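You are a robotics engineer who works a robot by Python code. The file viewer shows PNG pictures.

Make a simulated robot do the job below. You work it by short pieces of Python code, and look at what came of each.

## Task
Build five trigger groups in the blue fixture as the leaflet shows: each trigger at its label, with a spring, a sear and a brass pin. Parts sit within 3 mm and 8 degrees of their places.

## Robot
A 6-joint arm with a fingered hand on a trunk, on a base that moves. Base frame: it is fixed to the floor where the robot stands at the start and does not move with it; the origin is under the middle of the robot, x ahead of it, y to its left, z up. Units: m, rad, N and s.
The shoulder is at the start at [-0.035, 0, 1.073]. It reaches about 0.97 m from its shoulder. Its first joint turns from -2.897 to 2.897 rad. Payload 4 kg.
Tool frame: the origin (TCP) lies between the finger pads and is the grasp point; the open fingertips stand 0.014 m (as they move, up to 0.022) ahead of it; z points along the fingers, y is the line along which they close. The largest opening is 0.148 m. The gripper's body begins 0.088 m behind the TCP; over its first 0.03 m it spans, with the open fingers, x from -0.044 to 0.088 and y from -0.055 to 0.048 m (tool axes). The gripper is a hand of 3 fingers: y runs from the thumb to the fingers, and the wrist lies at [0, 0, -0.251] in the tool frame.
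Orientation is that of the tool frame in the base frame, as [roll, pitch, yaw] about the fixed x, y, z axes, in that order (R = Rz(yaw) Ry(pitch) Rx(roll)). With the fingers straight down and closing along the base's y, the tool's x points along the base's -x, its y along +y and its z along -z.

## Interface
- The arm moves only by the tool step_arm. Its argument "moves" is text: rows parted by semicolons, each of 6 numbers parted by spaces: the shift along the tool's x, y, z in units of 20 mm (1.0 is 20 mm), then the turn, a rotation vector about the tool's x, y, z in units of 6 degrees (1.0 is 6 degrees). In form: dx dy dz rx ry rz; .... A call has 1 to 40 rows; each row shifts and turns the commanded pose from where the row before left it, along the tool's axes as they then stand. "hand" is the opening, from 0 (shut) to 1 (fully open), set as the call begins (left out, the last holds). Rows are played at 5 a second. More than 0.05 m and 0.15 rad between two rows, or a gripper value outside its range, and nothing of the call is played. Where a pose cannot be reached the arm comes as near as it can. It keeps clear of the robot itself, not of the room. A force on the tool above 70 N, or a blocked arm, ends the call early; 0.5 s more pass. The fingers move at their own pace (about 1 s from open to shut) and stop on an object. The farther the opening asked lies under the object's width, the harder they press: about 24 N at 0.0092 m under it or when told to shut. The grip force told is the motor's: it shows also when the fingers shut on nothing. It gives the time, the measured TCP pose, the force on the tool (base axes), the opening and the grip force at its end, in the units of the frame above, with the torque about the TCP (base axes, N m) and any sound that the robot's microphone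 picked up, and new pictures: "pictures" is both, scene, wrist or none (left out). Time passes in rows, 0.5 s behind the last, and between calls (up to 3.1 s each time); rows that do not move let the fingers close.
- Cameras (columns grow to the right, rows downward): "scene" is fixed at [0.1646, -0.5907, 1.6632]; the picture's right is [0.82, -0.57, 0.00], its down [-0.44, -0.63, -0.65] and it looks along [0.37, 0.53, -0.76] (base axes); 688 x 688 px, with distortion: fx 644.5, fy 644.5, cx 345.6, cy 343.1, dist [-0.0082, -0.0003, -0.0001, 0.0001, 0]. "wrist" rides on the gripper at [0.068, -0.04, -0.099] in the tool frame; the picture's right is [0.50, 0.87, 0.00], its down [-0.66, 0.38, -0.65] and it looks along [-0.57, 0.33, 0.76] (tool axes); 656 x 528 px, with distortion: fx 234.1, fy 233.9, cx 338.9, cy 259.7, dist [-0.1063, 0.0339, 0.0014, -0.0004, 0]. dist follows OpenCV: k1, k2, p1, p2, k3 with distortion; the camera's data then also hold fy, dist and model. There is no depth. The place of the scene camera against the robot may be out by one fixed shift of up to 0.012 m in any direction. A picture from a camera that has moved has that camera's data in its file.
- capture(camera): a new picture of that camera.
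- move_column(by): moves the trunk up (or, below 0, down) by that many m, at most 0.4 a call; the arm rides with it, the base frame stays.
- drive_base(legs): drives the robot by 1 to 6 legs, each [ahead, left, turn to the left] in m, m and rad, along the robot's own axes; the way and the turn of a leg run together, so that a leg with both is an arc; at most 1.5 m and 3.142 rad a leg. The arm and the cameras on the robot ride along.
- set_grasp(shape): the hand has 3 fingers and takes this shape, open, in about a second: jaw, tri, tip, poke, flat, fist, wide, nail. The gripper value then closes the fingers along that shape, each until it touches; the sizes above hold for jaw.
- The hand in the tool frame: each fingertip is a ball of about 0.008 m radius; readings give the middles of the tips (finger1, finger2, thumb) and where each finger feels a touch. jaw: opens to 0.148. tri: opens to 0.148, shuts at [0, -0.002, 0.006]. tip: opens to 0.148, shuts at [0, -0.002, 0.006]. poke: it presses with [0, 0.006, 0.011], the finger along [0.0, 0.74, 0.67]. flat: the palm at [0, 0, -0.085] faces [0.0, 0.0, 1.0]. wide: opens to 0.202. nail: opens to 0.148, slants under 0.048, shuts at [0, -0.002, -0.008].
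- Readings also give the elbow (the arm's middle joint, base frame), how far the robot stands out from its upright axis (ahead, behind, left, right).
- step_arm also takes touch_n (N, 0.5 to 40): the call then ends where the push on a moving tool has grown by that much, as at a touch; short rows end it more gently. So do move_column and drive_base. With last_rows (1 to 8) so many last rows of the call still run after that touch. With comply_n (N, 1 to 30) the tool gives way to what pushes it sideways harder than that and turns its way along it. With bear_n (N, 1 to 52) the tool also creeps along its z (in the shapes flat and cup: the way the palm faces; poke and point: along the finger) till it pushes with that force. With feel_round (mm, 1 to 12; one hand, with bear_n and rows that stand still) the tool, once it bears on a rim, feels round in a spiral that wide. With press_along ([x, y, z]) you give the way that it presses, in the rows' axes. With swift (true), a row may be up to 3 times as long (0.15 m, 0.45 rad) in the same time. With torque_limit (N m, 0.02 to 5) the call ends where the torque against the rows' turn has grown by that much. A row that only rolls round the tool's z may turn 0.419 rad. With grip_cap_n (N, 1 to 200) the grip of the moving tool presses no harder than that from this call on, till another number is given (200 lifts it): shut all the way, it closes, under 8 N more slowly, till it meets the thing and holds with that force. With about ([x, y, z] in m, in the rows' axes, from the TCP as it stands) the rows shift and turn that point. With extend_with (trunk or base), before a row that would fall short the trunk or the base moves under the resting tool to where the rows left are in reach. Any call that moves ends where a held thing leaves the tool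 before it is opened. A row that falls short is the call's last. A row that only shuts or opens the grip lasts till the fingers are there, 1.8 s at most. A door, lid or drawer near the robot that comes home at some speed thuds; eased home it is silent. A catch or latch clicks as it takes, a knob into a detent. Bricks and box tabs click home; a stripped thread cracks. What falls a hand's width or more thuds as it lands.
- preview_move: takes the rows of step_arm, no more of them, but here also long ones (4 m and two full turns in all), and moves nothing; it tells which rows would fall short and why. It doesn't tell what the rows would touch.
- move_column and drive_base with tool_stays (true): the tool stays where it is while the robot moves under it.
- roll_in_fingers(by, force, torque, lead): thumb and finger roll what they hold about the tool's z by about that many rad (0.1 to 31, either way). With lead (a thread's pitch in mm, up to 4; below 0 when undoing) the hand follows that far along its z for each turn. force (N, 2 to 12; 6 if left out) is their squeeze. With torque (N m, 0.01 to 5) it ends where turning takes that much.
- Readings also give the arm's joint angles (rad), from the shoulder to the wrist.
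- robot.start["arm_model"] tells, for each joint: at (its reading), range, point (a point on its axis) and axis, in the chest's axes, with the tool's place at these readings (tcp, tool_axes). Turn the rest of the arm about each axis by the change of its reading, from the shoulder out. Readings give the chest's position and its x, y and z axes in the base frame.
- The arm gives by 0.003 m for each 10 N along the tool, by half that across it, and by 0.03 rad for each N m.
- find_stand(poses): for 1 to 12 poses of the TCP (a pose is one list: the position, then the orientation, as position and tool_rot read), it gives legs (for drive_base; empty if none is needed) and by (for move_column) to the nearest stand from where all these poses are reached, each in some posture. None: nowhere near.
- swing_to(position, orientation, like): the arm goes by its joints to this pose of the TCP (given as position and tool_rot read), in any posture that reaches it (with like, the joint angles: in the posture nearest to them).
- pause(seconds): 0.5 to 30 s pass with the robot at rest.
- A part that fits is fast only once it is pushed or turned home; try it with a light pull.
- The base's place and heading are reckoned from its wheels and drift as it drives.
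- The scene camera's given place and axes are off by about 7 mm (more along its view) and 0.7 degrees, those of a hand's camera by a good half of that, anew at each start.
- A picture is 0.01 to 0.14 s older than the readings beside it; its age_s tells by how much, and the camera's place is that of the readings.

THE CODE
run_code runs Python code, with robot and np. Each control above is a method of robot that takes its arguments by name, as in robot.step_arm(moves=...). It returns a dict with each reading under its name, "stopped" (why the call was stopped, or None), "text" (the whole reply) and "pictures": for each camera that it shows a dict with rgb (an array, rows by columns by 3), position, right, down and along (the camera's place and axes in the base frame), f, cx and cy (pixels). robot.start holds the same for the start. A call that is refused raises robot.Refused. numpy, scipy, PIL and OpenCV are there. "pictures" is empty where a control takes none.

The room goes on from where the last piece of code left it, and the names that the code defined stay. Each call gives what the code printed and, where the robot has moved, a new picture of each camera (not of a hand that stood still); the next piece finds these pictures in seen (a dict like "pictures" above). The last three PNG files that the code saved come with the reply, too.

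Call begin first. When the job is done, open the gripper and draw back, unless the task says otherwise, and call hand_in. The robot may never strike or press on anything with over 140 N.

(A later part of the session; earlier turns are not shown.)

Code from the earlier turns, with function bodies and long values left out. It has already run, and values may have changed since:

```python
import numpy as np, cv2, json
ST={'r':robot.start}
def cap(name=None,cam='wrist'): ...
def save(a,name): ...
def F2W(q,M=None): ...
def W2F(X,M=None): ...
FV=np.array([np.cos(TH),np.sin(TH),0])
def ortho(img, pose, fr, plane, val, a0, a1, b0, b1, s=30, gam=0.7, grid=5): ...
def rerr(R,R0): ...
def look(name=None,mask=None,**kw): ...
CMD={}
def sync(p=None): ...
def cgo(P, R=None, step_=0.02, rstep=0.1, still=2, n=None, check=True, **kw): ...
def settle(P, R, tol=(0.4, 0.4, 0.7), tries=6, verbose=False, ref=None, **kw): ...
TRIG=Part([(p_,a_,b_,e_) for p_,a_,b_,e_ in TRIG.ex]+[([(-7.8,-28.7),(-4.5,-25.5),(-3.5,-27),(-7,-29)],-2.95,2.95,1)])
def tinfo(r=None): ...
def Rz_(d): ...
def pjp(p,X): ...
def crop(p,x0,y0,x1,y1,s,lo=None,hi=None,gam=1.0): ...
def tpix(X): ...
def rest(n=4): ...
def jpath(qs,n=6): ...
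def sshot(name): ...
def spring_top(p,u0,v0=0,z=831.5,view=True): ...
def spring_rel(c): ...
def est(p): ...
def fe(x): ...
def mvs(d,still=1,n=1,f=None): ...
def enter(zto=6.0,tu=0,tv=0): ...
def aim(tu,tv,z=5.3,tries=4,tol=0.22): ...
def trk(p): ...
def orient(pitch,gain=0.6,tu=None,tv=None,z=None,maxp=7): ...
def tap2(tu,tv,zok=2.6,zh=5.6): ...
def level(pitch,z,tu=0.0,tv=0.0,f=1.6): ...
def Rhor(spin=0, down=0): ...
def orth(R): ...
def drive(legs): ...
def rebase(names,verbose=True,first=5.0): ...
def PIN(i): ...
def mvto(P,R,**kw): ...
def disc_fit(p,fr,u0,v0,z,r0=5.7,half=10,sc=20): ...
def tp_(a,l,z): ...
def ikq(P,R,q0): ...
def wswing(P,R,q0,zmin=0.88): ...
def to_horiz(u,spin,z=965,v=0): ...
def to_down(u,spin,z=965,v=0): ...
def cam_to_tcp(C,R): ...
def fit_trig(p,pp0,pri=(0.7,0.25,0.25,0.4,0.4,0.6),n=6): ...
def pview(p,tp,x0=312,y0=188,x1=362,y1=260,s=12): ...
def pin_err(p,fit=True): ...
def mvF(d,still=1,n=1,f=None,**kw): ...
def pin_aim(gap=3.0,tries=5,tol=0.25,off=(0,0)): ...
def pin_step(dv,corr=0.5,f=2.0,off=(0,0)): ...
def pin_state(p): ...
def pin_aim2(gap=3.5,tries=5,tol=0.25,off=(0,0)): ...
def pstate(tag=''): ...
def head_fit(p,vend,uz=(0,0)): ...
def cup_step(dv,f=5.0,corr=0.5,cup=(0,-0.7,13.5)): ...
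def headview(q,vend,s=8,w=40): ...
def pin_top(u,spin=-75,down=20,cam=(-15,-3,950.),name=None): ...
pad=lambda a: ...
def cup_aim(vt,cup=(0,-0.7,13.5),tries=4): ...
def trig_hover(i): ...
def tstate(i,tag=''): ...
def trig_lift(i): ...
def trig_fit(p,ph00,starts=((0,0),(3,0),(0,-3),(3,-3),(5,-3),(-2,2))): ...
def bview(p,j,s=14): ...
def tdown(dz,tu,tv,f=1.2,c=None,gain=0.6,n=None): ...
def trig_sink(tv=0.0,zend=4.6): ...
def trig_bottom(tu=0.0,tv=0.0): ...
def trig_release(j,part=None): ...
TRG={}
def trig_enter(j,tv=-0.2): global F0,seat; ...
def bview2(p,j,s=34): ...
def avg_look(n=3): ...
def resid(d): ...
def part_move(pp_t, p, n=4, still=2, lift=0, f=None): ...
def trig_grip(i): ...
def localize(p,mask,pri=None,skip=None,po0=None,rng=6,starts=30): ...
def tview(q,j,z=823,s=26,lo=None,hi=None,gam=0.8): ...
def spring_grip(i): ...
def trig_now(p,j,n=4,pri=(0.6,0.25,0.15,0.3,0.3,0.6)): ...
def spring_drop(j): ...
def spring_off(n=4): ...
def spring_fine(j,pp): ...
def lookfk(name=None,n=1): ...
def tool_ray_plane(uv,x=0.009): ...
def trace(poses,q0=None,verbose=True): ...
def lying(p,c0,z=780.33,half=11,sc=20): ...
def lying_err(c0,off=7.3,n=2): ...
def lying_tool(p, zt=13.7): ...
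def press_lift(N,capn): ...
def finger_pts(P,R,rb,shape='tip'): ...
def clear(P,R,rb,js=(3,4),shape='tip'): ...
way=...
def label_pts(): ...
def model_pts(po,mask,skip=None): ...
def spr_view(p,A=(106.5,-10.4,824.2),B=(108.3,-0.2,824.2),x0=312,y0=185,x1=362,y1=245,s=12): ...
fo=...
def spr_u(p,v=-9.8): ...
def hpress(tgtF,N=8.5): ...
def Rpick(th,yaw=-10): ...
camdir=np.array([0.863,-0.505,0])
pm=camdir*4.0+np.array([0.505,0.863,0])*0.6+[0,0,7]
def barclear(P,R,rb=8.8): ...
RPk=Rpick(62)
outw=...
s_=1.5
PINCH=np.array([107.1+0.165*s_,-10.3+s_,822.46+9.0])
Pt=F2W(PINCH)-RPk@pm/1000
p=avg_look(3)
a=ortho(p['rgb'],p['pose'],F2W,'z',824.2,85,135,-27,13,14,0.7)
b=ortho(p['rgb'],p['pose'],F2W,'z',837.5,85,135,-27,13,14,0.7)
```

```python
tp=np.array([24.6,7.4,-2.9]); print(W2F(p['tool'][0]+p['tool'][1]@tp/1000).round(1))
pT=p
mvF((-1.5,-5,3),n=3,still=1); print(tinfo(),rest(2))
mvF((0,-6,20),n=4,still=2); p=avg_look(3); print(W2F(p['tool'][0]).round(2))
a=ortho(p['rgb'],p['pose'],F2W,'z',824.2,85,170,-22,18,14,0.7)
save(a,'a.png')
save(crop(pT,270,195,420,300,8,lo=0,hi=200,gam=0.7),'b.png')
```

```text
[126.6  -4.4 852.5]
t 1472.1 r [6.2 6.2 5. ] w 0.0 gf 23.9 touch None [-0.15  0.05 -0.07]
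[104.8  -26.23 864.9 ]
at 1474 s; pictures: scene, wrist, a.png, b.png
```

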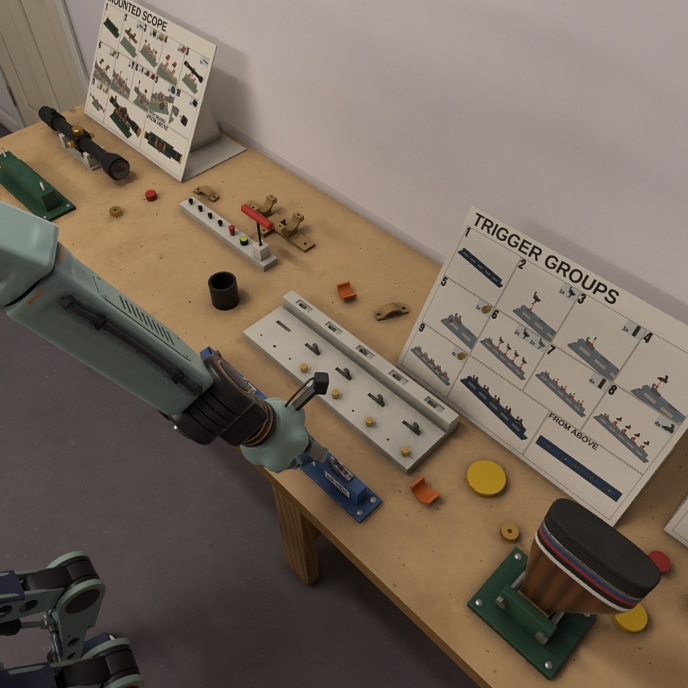

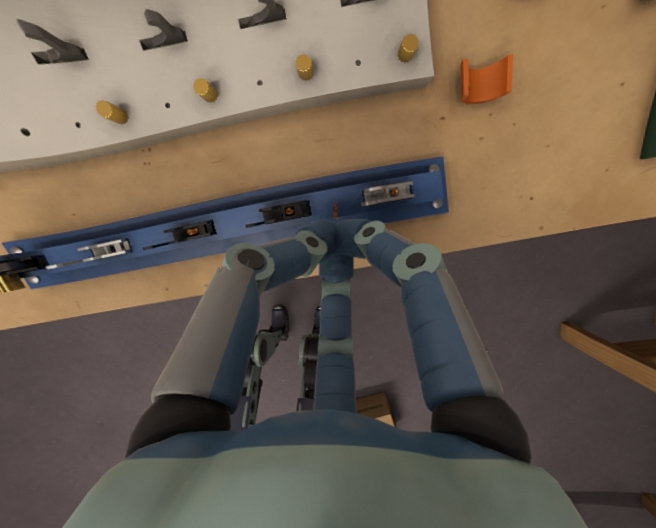

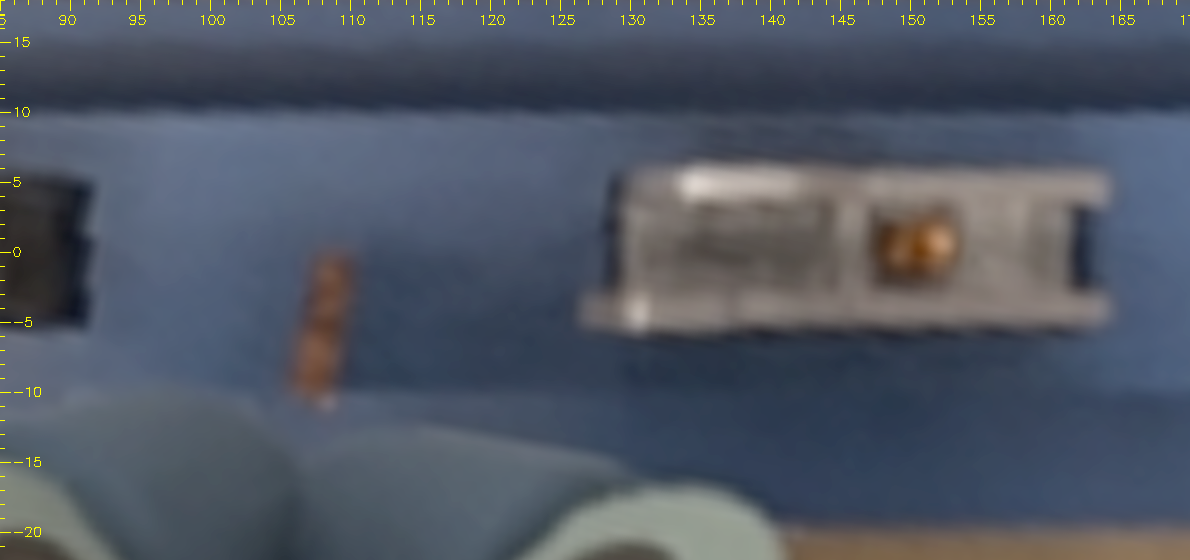

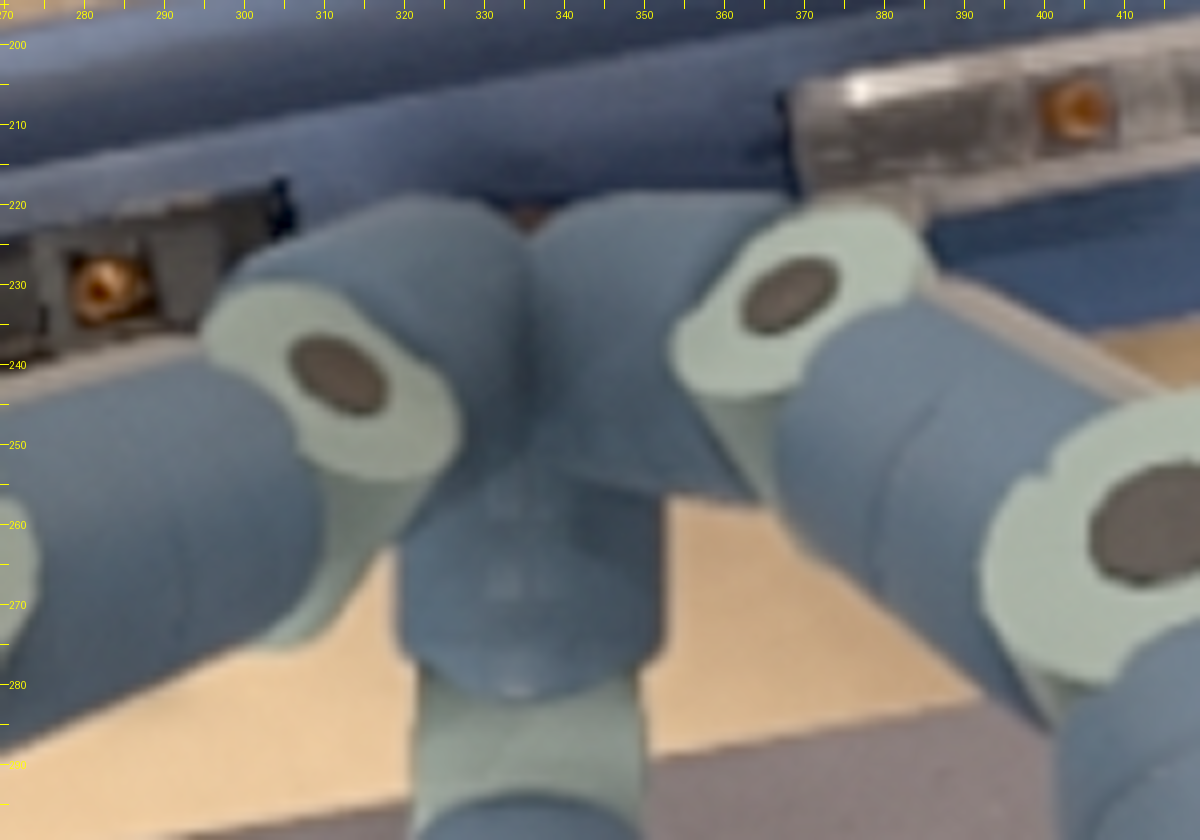

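```python
from scipy.optimize import least_squares
def joint_from_pix(px,ang,side,w):
    d=np.array([np.cos(np.radians(ang)),np.sin(np.radians(ang)),0]); n=np.array([-d[1],d[0],0])*side
    f=lambda x: pjp(pT,(pT['tool'][0]+pT['tool'][1]@(x[0]*d+w*n+[0,0,x[1]])/1000)[None])[0]-px
    return least_squares(f,[20,-10]).x
for w in (8,9,10):
    print(w,'thumb',joint_from_pix([311.5,241.3],270,1,w).round(1),joint_from_pix([249,259],270,1,w).round(1),'f1',joint_from_pix([368.3,231.5],30,-1,w).round(1),joint_from_pix([417,261],30,-1,w).round(1))
```

```text
8 thumb [ 16.7 -11.3] [ 39.  -36.7] f1 [23.2 -8.1] [ 39.1 -38. ]
9 thumb [ 17.  -12.7] [ 39.  -37.6] f1 [23.5 -9.6] [ 39.2 -39. ]
10 thumb [ 17.4 -14.1] [ 39.  -38.6] f1 [ 23.8 -11.1] [ 39.2 -40. ]
at 1474 s; pictures: none, as the robot has not moved
```

```python
def fpts2(P,R):
    out=[]
    for a,K_ in ((30,[(9.,7),(23.5,-9.6),(39,-38.5),(39,-88)]),(150,[(9.,7),(23.5,-9.6),(39,-38.5),(39,-88)]),(270,[(7.9,7),(17,-12.7),(39,-38),(39,-88)])):
        d=np.array([np.cos(np.radians(a)),np.sin(np.radians(a)),0]); z=np.array([0,0,1.])
        for (r0,z0),(r1,z1) in zip(K_[:-1],K_[1:]):
            for t in np.linspace(0,1,12): out.append(P+R@((r0+(r1-r0)*t)*d+(z0+(z1-z0)*t)*z)/1000)
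    return np.array(out)
def clear2(P,R,js=(3,4)):
    Fp=fpts2(P,R); res=[]
    for j in js:
        X=TRIG.X[TRIG.X[:,2]>-0.5]@TRG[j][0].T/1000+TRG[j][1]
        res.append(float(round(np.linalg.norm(Fp[:,None]-X[None],axis=2).min()*1000-9,1)))
    X=np.array([W2F(x) for x in Fp]).reshape(3,36,3); dv=np.clip(np.abs(X[...,1])-10,0,None); dz=np.clip(X[...,2]-822.46,0,None); du=np.clip(np.abs(X[...,0])-185,0,None)
    return res,(np.sqrt(du**2+dv**2+dz**2).min(1)-9.3).round(1).tolist()
print('touch pose',clear2(*pT['tool']))
for th in (35,40,45):
    R=Rz_(-10)@orth(Rhor(180,th)); P=F2W(PINCH)-R@pm/1000; print(th,W2F(P).round(1),clear2(P,R))
    q,ok=trace([(CMD['P'],CMD['R']),(F2W((108,-35,900)),Rpick(th)),(F2W((108,-35,900)),Rz_(-10)@orth(Rhor(90,th))),(F2W((108,-35,900)),R),(P,R)],verbose=False); print('  ',q.round(2),ok)
    for yaw in (-10,0,15):
        R2=Rpick(90-th,yaw); fw=Rz_(yaw)@FV
        P2=F2W((104,-5,822.46+9.4))-fw*0.0073-R2@pm/1000; print('   stand',yaw,W2F(P2).round(1),clear2(P2,R2))
```

```text
touch pose ([5.7, -2.0], [5.9, 3.8, 5.6])
35 [107.3 -12.3 838.8] ([1.6, 5.4], [-0.7, 10.4, -0.3])
   [0.46 0.61 0.   2.21 2.58 0.85 2.28] True
   stand -10 [100.9 -19.3 835.3] ([0.5, 4.4], [0.9, 3.4, 0.1])
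   stand 0 [103.4 -19.6 835.3] ([2.2, 1.2], [0.6, 3.8, 0.4])
   stand 15 [107.2 -19.2 835.3] ([4.7, -4.0], [0.4, 3.3, 0.9])
40 [107.4 -11.6 839. ] ([1.7, 5.4], [-0.7, 9.7, -0.3])
   [0.44 0.57 0.   2.19 2.53 0.71 2.35] True
   stand -10 [100.9 -19.5 834.6] ([0.5, 5.6], [0.9, 2.6, 0.1])
   stand 0 [103.4 -19.9 834.6] ([2.2, 2.3], [0.6, 3.0, 0.4])
   stand 15 [107.3 -19.5 834.6] ([4.7, -2.8], [0.4, 2.6, 0.9])
45 [107.5 -11.  839.2] ([1.8, 5.4], [-0.7, 8.9, -0.3])
   [0.43 0.54 0.   2.15 2.45 0.57 2.44] True
   stand -10 [100.8 -19.8 834. ] ([0.5, 6.6], [0.9, 1.8, 0.1])
   stand 0 [103.4 -20.1 834. ] ([2.2, 3.4], [0.6, 2.2, 0.4])
   stand 15 [107.3 -19.7 834. ] ([4.7, -1.7], [0.5, 1.8, 0.9])
at 1474 s; pictures: none, as the robot has not moved
```

```python
TH=42; RQ=Rz_(-10)@orth(Rhor(180,TH)); Pq=F2W(PINCH)-RQ@pm/1000
A_=F2W((108,-35,895))
cgo(A_,Rpick(TH),step_=0.012,rstep=0.08,still=0)
cgo(A_,Rz_(-10)@orth(Rhor(90,TH)),rstep=0.12,still=0)
cgo(A_,RQ,rstep=0.12,still=1)
cgo(F2W((106,-22,862)),RQ,step_=0.01,still=3)
p=avg_look(2); print(W2F(p['tool'][0]).round(2),rerr(p['tool'][1],RQ),p['q']['inl'],ST['r']['joint angles'])
c=pjp(p,F2W((107.5,-7,824.2)))[0].round().astype(int)
save(spr_view(p,A=(107.1,-10.3,824.2),B=(108.8,0,824.2),x0=c[0]-30,y0=c[1]-30,x1=c[0]+30,y1=c[1]+40),'a.png')
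```

```text
[105.77 -22.52 860.32] [-3.   0.2  3.4] 0.9 [0.45, 0.49, 0.0, 2.206, 2.45, 0.627, 2.424]
at 1484 s; pictures: scene, wrist, a.png
```

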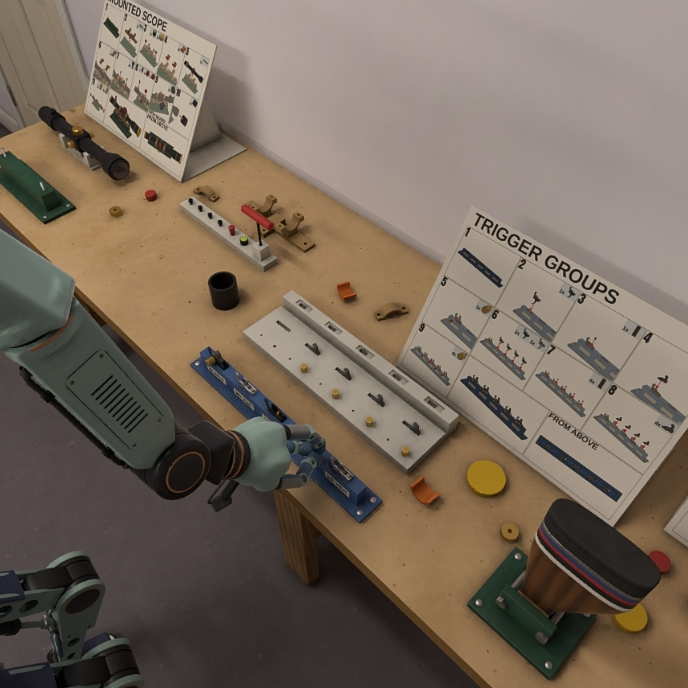

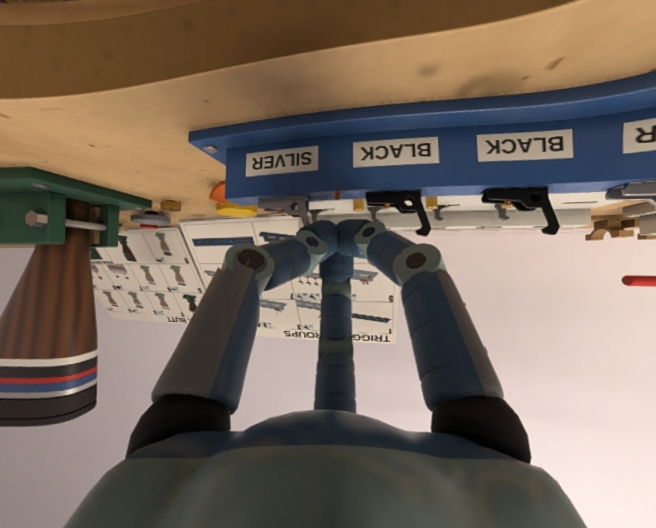

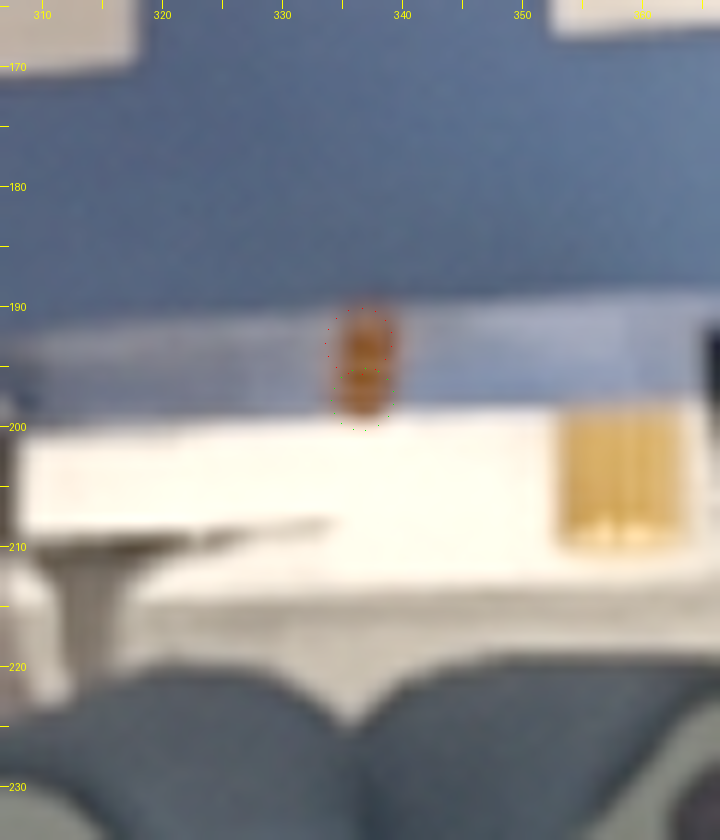

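```python
sync(p)
s_=1.8; PINCH=np.array([107.1+0.165*s_,-10.3+s_,822.46+9.0]); Pq=F2W(PINCH)-RQ@pm/1000; print(W2F(Pq))
p,e=settle(Pq+[0,0,0.0045],RQ,tol=(0.35,0.4,0.8),step_=0.004,tries=7,verbose=True)
p=avg_look(3); print(rest(2),tinfo(),W2F(p['tool'][0]).round(2))
save(spr_view(p,A=(107.1,-10.3,824.2),B=(108.8,0,824.2),x0=306,y0=195,x1=366,y1=250,s=14),'a.png')
```

```text
[107.5273 -11.0852 839.1187]
  e [0.26 0.62 0.68] [-4.3  0.8 -3.9] 0.77 [0.38, 0.08, 0.03]
  e [0.32 0.52 0.68] [-4.5  0.6 -4. ] 0.78 [-0.75, -0.4, 0.68]
  e [-0.52 -0.03 -0.3 ] [-4.   0.  -3.8] 0.74 [0.24, -0.03, 0.18]
  e [ 0.27 -0.8  -0.32] [-4.7  0.6 -3.9] 0.77 [0.04, 0.02, -0.31]
  e [ 0.25 -0.78 -0.32] [-4.7  0.5 -3.9] 0.76 [-0.05, -0.06, 0.63]
  e [-0.53 -0.2  -0.26] [-3.8 -0.1 -5.5] 0.79 [-0.2, 0.24, 0.03]
  e [ 0.45  0.43 -0.24] [-4.2  0.9 -3.4] 0.77 [0.27, 0.42, 0.5]
[-0.22 -0.12  0.01] t 1490.1 r [6.2 6.2 5. ] w 0.0 gf 24.3 touch None [107.98 -10.66 843.38]
at 1490 s; pictures: scene, wrist, a.png
```

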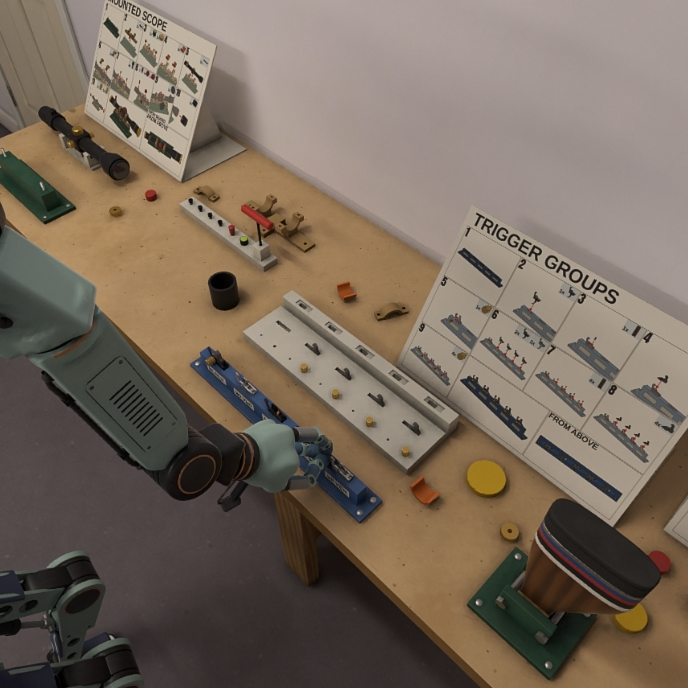

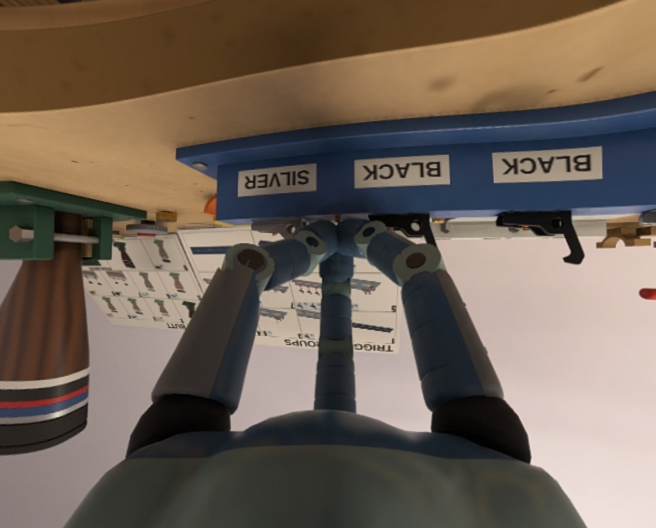

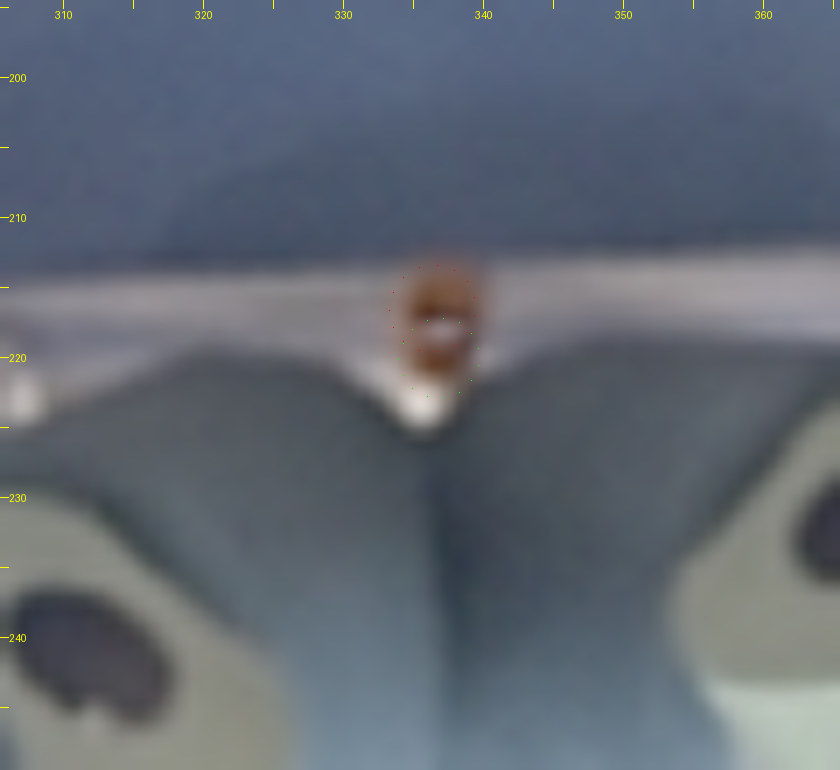

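```python
for k in range(5):
    p=look(); e=np.array([107.25,-10.9,843.0])-W2F(p['tool'][0]); print(e.round(2))
    if abs(e[0])<0.3 and abs(e[1])<0.5: break
    mvF(e*np.array([0.6,0.6,0.3]),still=2)
ims=[]
for k in range(14):
    p=look(); e=np.array([107.25,-10.9,0])-W2F(p['tool'][0]); g=np.clip(e,-0.6,0.6)*0.5*(np.abs(e)>0.2); g[2]=-1.0 if k<4 else -1.4
    if k>0 and fo[2]>1: g[:2]=0
    mvF(g,n=1,still=1); fo=rest(2); p=look(); print(fo,W2F(p['tool'][0]).round(2),(np.array(ST['r']['fingertips'])*1000).round(1).tolist(),ST['r'].get('touch'))
    ims.append(crop(p,322,208,350,238,8,lo=0,hi=130,gam=0.6))
    if fo[2]>9: break
save(np.hstack(ims[-6:]),'a.png')
```

```text
[-0.72 -0.27 -0.41]
[ 0.28  0.34 -0.4 ]
[ 0.26  0.21 -0.03] [107.76 -10.62 842.46] [[4.3, 4.5, 6.3], [-5.4, 3.0, 6.4], [-1.2, -4.9, 6.1]] None
[0.07 0.16 0.05] [107.76 -10.62 842.45] [[4.3, 4.5, 6.3], [-5.4, 3.0, 6.4], [-1.2, -4.9, 6.1]] None
[ 0.16  0.05 -0.07] [107.8  -10.73 840.93] [[4.3, 4.5, 6.3], [-5.4, 3.0, 6.4], [-1.2, -4.9, 6.1]] None
[-0.33  0.24  0.3 ] [106.9  -11.19 839.9 ] [[4.3, 4.5, 6.3], [-5.4, 3.0, 6.4], [-1.2, -4.9, 6.1]] None
[0.14 0.08 1.57] [107.71 -10.87 838.8 ] [[5.3, 2.9, 4.8], [-6.1, 3.9, 6.9], [-1.2, -4.9, 6.1]] None
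[-0.02  0.16  3.9 ] [107.87 -11.03 838.05] [[4.0, 2.3, 5.5], [-5.0, 3.7, 7.3], [-0.4, -4.0, 4.4]] None
[0.16 0.69 5.82] [107.94 -11.48 837.98] [[3.4, 2.7, 4.8], [-5.0, 3.7, 7.3], [-0.4, -4.0, 4.4]] None
[ 1.56 -0.7   8.17] [107.81 -11.31 837.74] [[3.4, 2.7, 4.8], [-4.8, 4.8, 7.5], [-0.4, -4.0, 4.4]] None
[ 1.38 -1.27 10.71] [108.17 -10.98 837.4 ] [[3.4, 2.7, 4.8], [-4.8, 4.8, 7.5], [-0.4, -4.0, 4.4]] None
at 1503 s; pictures: scene, wrist, a.png
```

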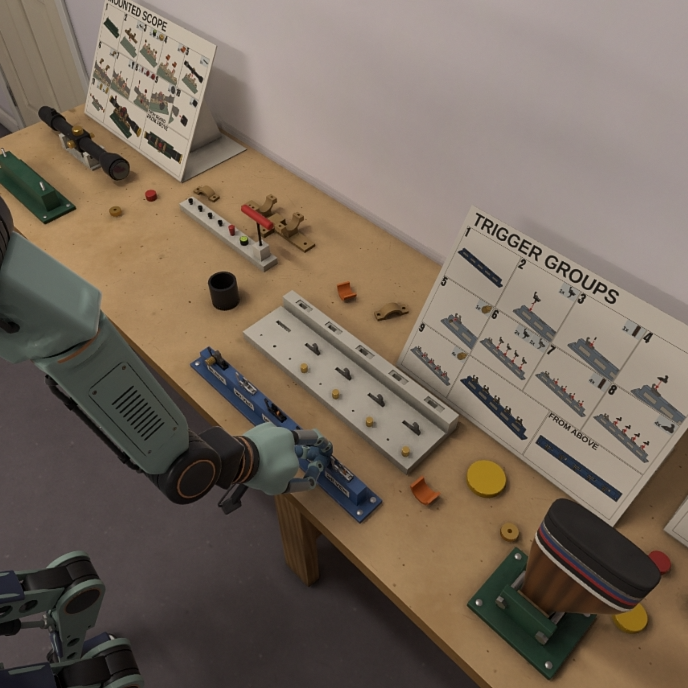

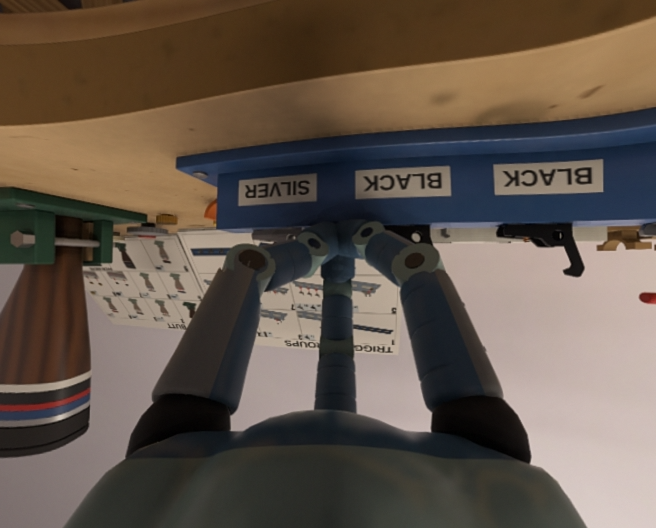

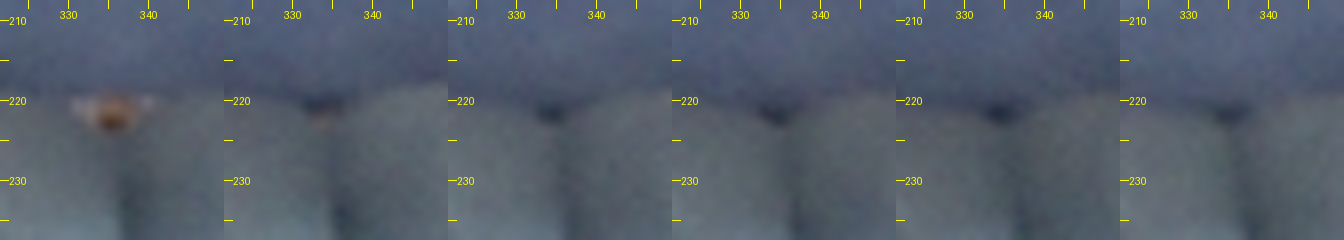

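```python
ims=[]
for k in range(10):
    mvF((0,0,1.8),n=2,still=0); fo=rest(2); p=avg_look(2); z=W2F(p['tool'][0])[2]; print(fo,W2F(p['tool'][0]).round(2),(np.array(ST['r']['fingertips'])*1000).round(1).tolist(),ST['r'].get('touch'))
    if fo[2]<0.8: ims.append(crop(p,320,200,352,240,11,lo=0,hi=200,gam=0.5))
    if z>843: break
save(np.hstack(ims[-4:]),'a.png')
```

```text
[-0.03  0.69  8.7 ] [108.24 -11.11 837.47] [[3.4, 2.7, 4.8], [-4.8, 4.8, 7.5], [-0.3, -2.8, 5.0]] None
[ 0.34 -0.06  4.22] [107.28 -10.89 837.92] [[3.8, 1.8, 4.9], [-4.8, 4.8, 7.5], [0.3, -5.0, 4.9]] None
[-0.36 -0.09  0.84] [107.99 -11.58 838.79] [[3.8, 1.8, 4.9], [-4.8, 4.8, 7.5], [0.3, -5.0, 4.9]] None
[-0.14 -0.15 -0.28] [108.43 -11.08 840.41] [[4.9, 1.3, 5.7], [-6.8, 4.2, 7.6], [-0.3, -5.8, 6.3]] None
[ 0.18 -0.02  0.31] [108.41 -10.96 841.98] [[4.9, 1.3, 5.7], [-6.8, 4.2, 7.6], [-0.3, -5.8, 6.3]] None
[-0.09  0.04 -0.36] [108.13 -11.32 844.38] [[4.9, 1.3, 5.7], [-6.8, 4.2, 7.6], [-0.3, -5.8, 6.3]] None
at 1511 s; pictures: scene, wrist, a.png
```

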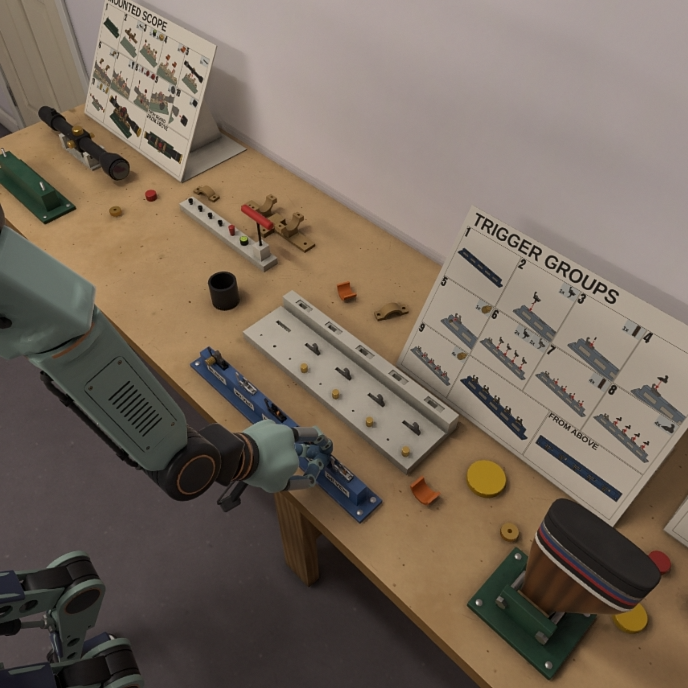

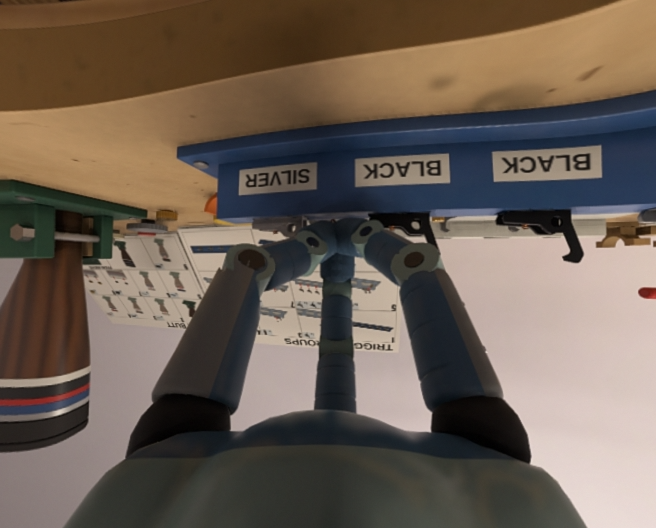

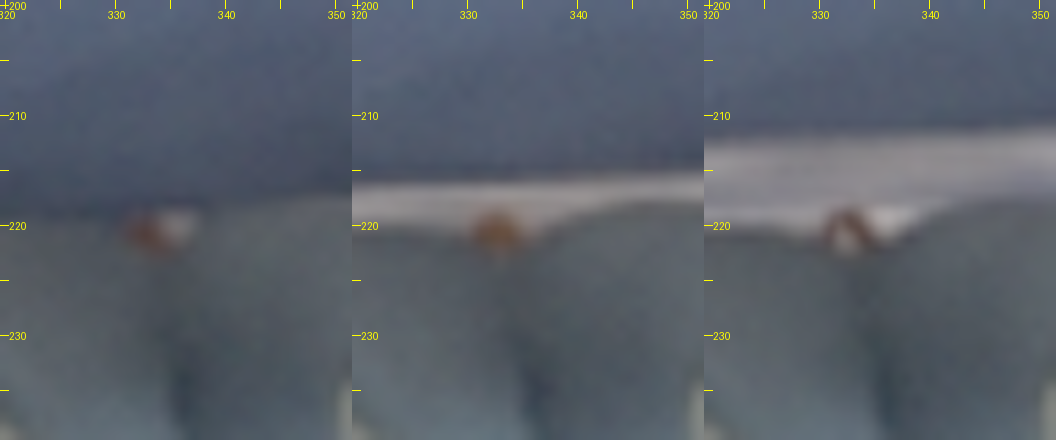

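```python
Pr=F2W((106,-14,858))
for sp_ in range(180,-1,-20):
    R=Rz_(-10)@orth(Rhor(sp_,TH)); print(sp_,clear2(Pr,R))
cgo(Pr,RQ,step_=0.003,still=2); p=avg_look(3); pA=p
print((np.array(ST['r']['fingertips'])*1000).round(1).tolist())
save(crop(p,315,205,355,240,20,lo=0,hi=230,gam=0.6),'a.png')
```

```text
180 ([15.2, 5.2], [18.2, 28.2, 18.7])
160 ([15.1, 4.2], [16.5, 27.8, 20.6])
140 ([16.0, 4.1], [15.6, 26.7, 22.6])
120 ([17.9, 5.0], [15.3, 24.9, 24.5])
100 ([18.5, 6.9], [15.8, 22.7, 26.1])
80 ([16.5, 6.8], [16.8, 20.4, 27.1])
60 ([15.2, 4.7], [18.4, 18.2, 27.4])
40 ([15.1, 3.5], [20.4, 16.5, 27.1])
20 ([16.0, 3.2], [22.7, 15.6, 26.1])
0 ([17.9, 4.3], [24.9, 15.3, 24.5])
[[4.9, 1.3, 5.7], [-6.8, 4.2, 7.6], [-0.3, -5.8, 6.3]]
at 1513 s; pictures: scene, wrist, a.png
```

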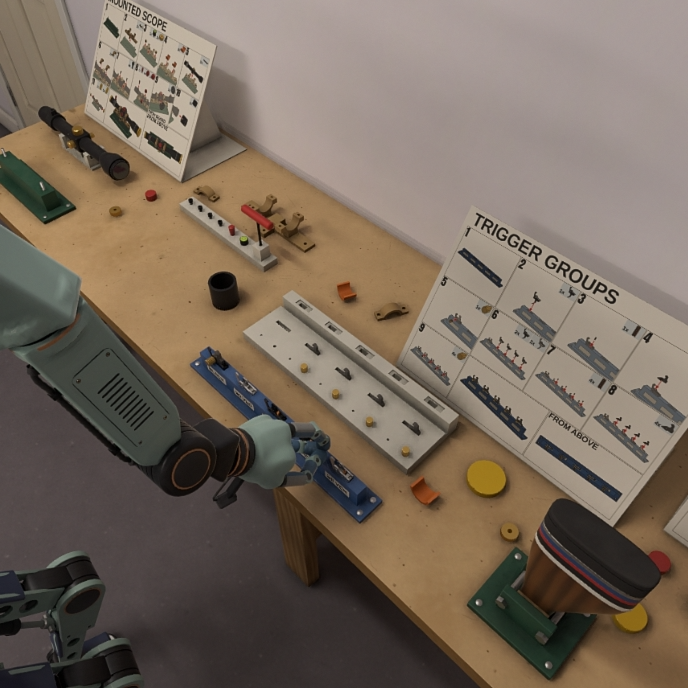

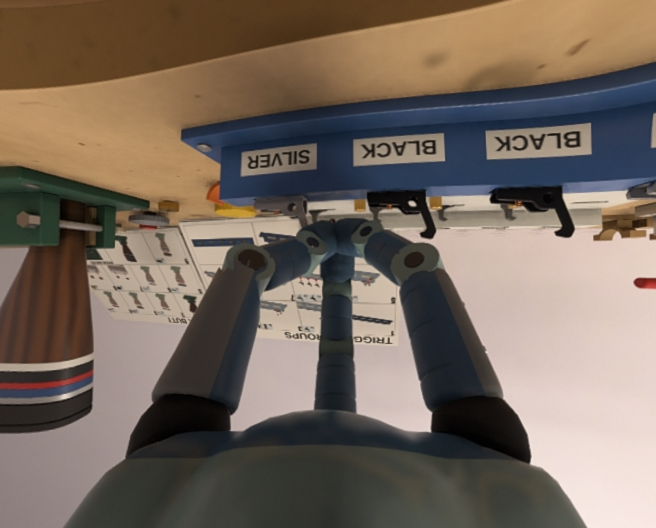

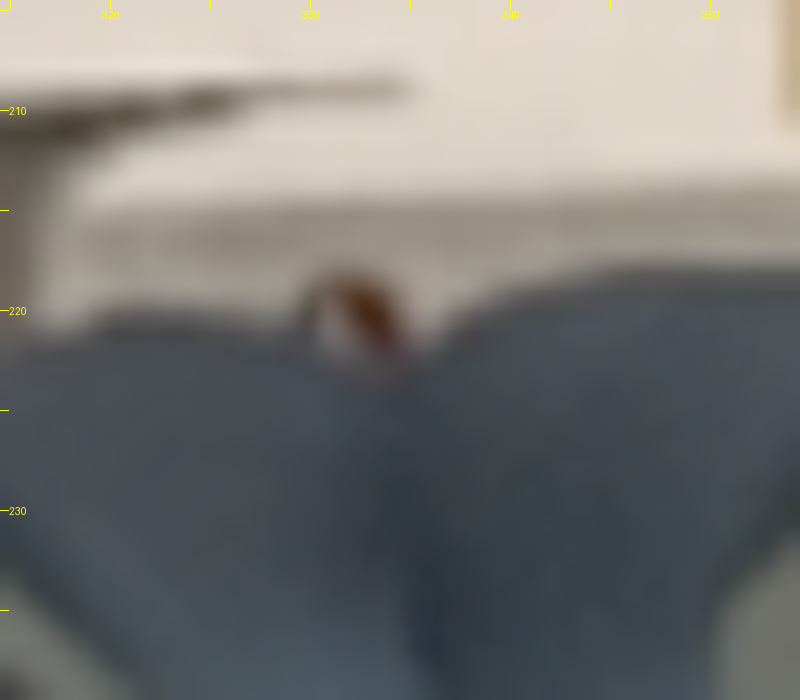

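```python
Pr=F2W((105,-15,860))
cgo(Pr,Rz_(-8)@orth(Rhor(90,45)),rstep=0.14,still=0)
RU=Rpick(48,-5); cgo(Pr,RU,rstep=0.14,still=2)
p=avg_look(2); pB=p; print(W2F(p['tool'][0]).round(2),rerr(p['tool'][1],RU),p['q']['inl'],ST['r']['joint angles'],(np.array(ST['r']['fingertips'])*1000).round(1).tolist())
save(np.hstack([crop(pA,320,208,348,232,24,lo=0,hi=230,gam=0.6),crop(p,320,208,348,232,24,lo=0,hi=230,gam=0.6)]),'a.png')
```

```text
[107.01 -14.92 860.97] [-0.  -3.1 -8.5] 0.92 [0.452, 0.48, 0.0, 2.117, 2.159, 0.49, -0.489] [[4.9, 1.3, 5.7], [-6.8, 4.2, 7.6], [-0.3, -5.8, 6.3]]
at 1518 s; pictures: scene, wrist, a.png
```

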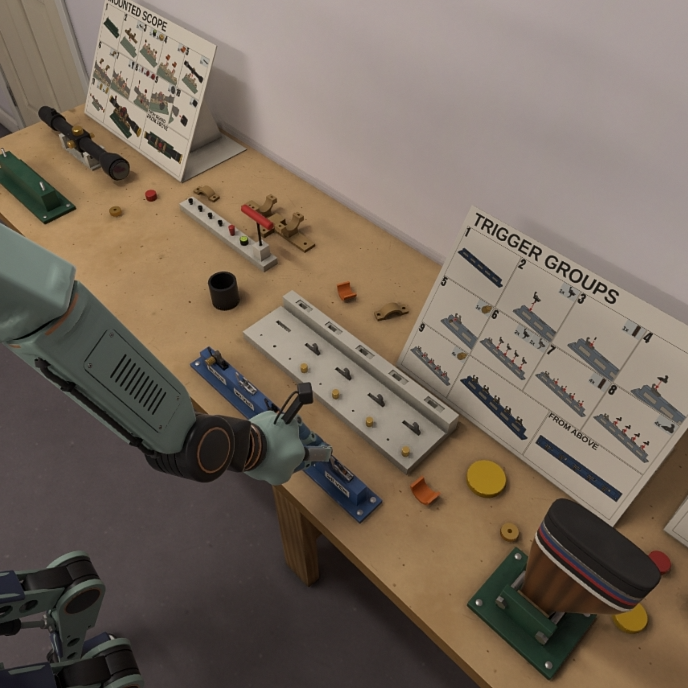

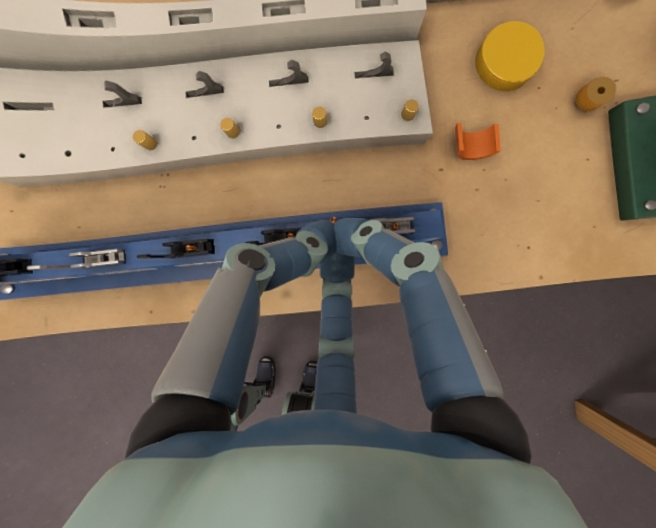

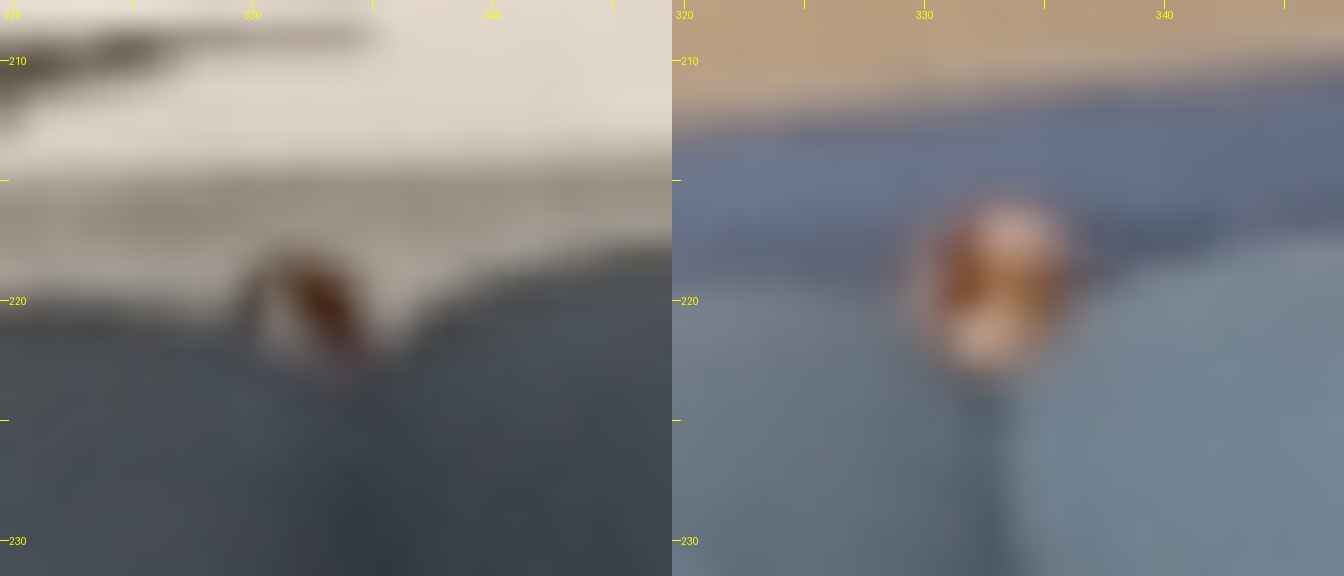

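```python
RU=Rpick(49.5,-6)
def spr_tool(px=(332.9,219.6)):
    ax=np.array([0,0,1.])*np.cos(np.radians(TH))-camdir*np.sin(np.radians(TH))
    f=lambda x: np.r_[tpix(x/1000)[0]-px,(x-pm)@ax]
    return least_squares(f,pm+[3,-2,5]).x,ax
st,ax=spr_tool(); print(st.round(2),(st-pm).round(2),np.linalg.norm(st-pm))
Pu=F2W((105.3,-5.2,822.46+9.2))-RU@st/1000; print(W2F(Pu).round(2),clear2(Pu,RU),clear2(Pu+[0,0,0.008],RU),clear2(Pu+[0,0,0.016],RU))
sync(p)
cgo(Pu+[0,0,0.02],RU,step_=0.006,still=0)
p,e=settle(Pu+[0,0,0.005],RU,tol=(0.6,0.5,1.0),step_=0.004,tries=3,verbose=True)
print(rest(2),tinfo())
save(crop(p,310,200,360,240,20,lo=0,hi=200,gam=0.6),'a.png')
```

```text
[ 9.52 -6.7  13.85] [ 5.77 -5.2   6.85] 10.35351622170695
[104.48 -23.02 834.66] ([5.1, 6.5], [2.1, 6.0, 1.3]) ([9.0, 5.9], [9.5, 8.5, 8.8]) ([14.8, 6.8], [17.2, 13.6, 16.6])
  e [-0.46  0.77 -0.08] [2.8 7.3 8.2] 0.93 [0.14, -0.08, -0.17]
  e [-0.5   0.76 -0.03] [2.8 7.2 8.4] 0.94 [-0.19, -0.14, 0.1]
  e [ 0.14 -0.02  0.02] [2.9 6.6 8.2] 0.93 [0.22, -0.05, 0.14]
[ 0.09 -0.09 -0.09] t 1522.4 r [4.6 6.5 4.1] w 0.0 gf 23.6 touch None
at 1522 s; pictures: scene, wrist, a.png
```

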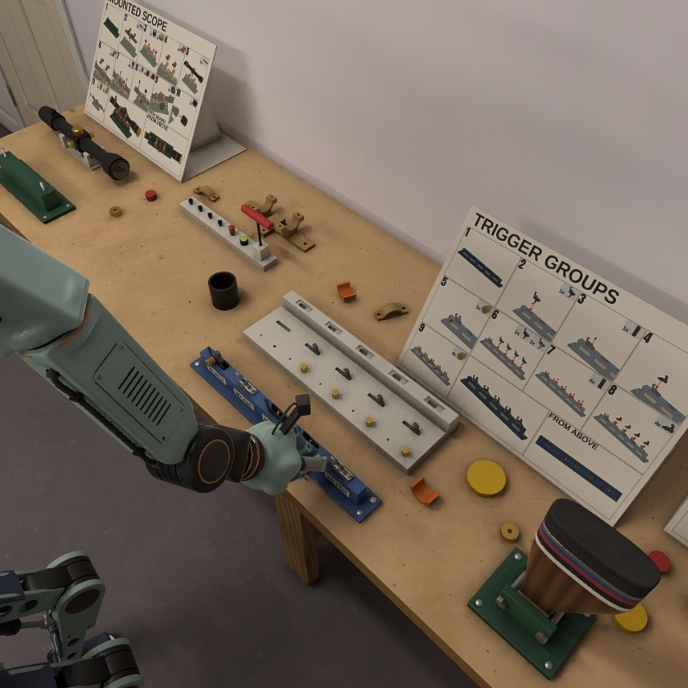

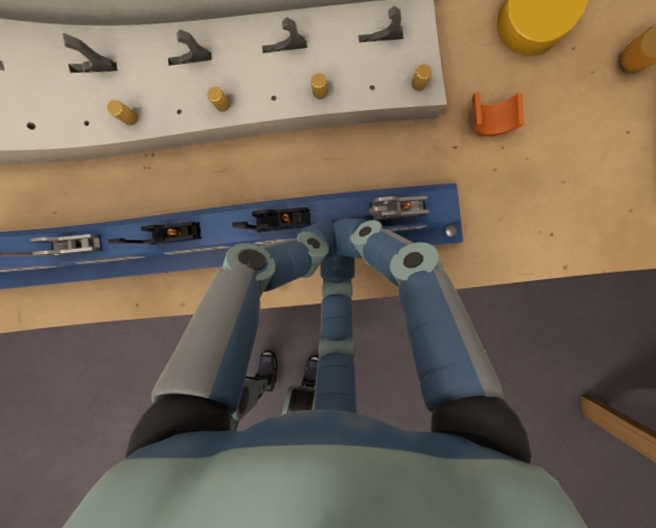

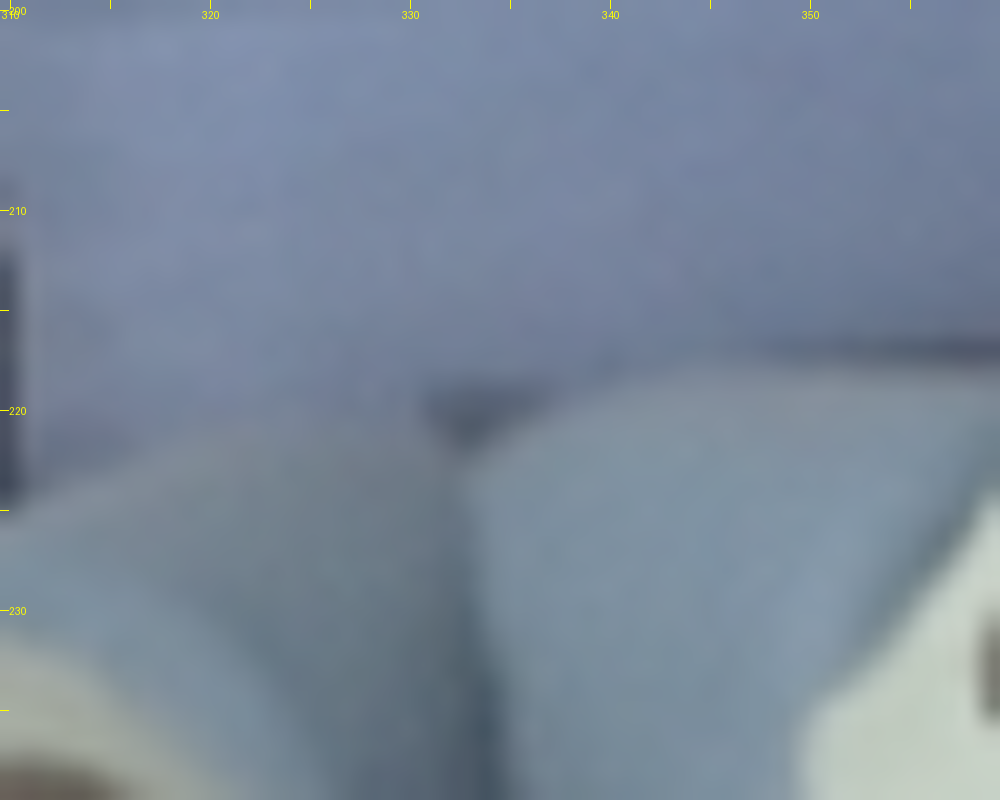

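```python
pC=p
mvF((0,-3,25),n=5,still=0); mvF((0,-35,10),n=4,still=2); p=avg_look(3); print(W2F(p['tool'][0]).round(2))
a=ortho(p['rgb'],p['pose'],F2W,'z',824.2,60,170,-50,40,9,0.7)
save(a,'a.png'); s=cap(cam='scene'); save(crop(s,250,380,420,540,6),'b.png')
```

```text
[104.65 -60.96 875.35]
at 1525 s; pictures: scene, wrist, a.png, b.png
```

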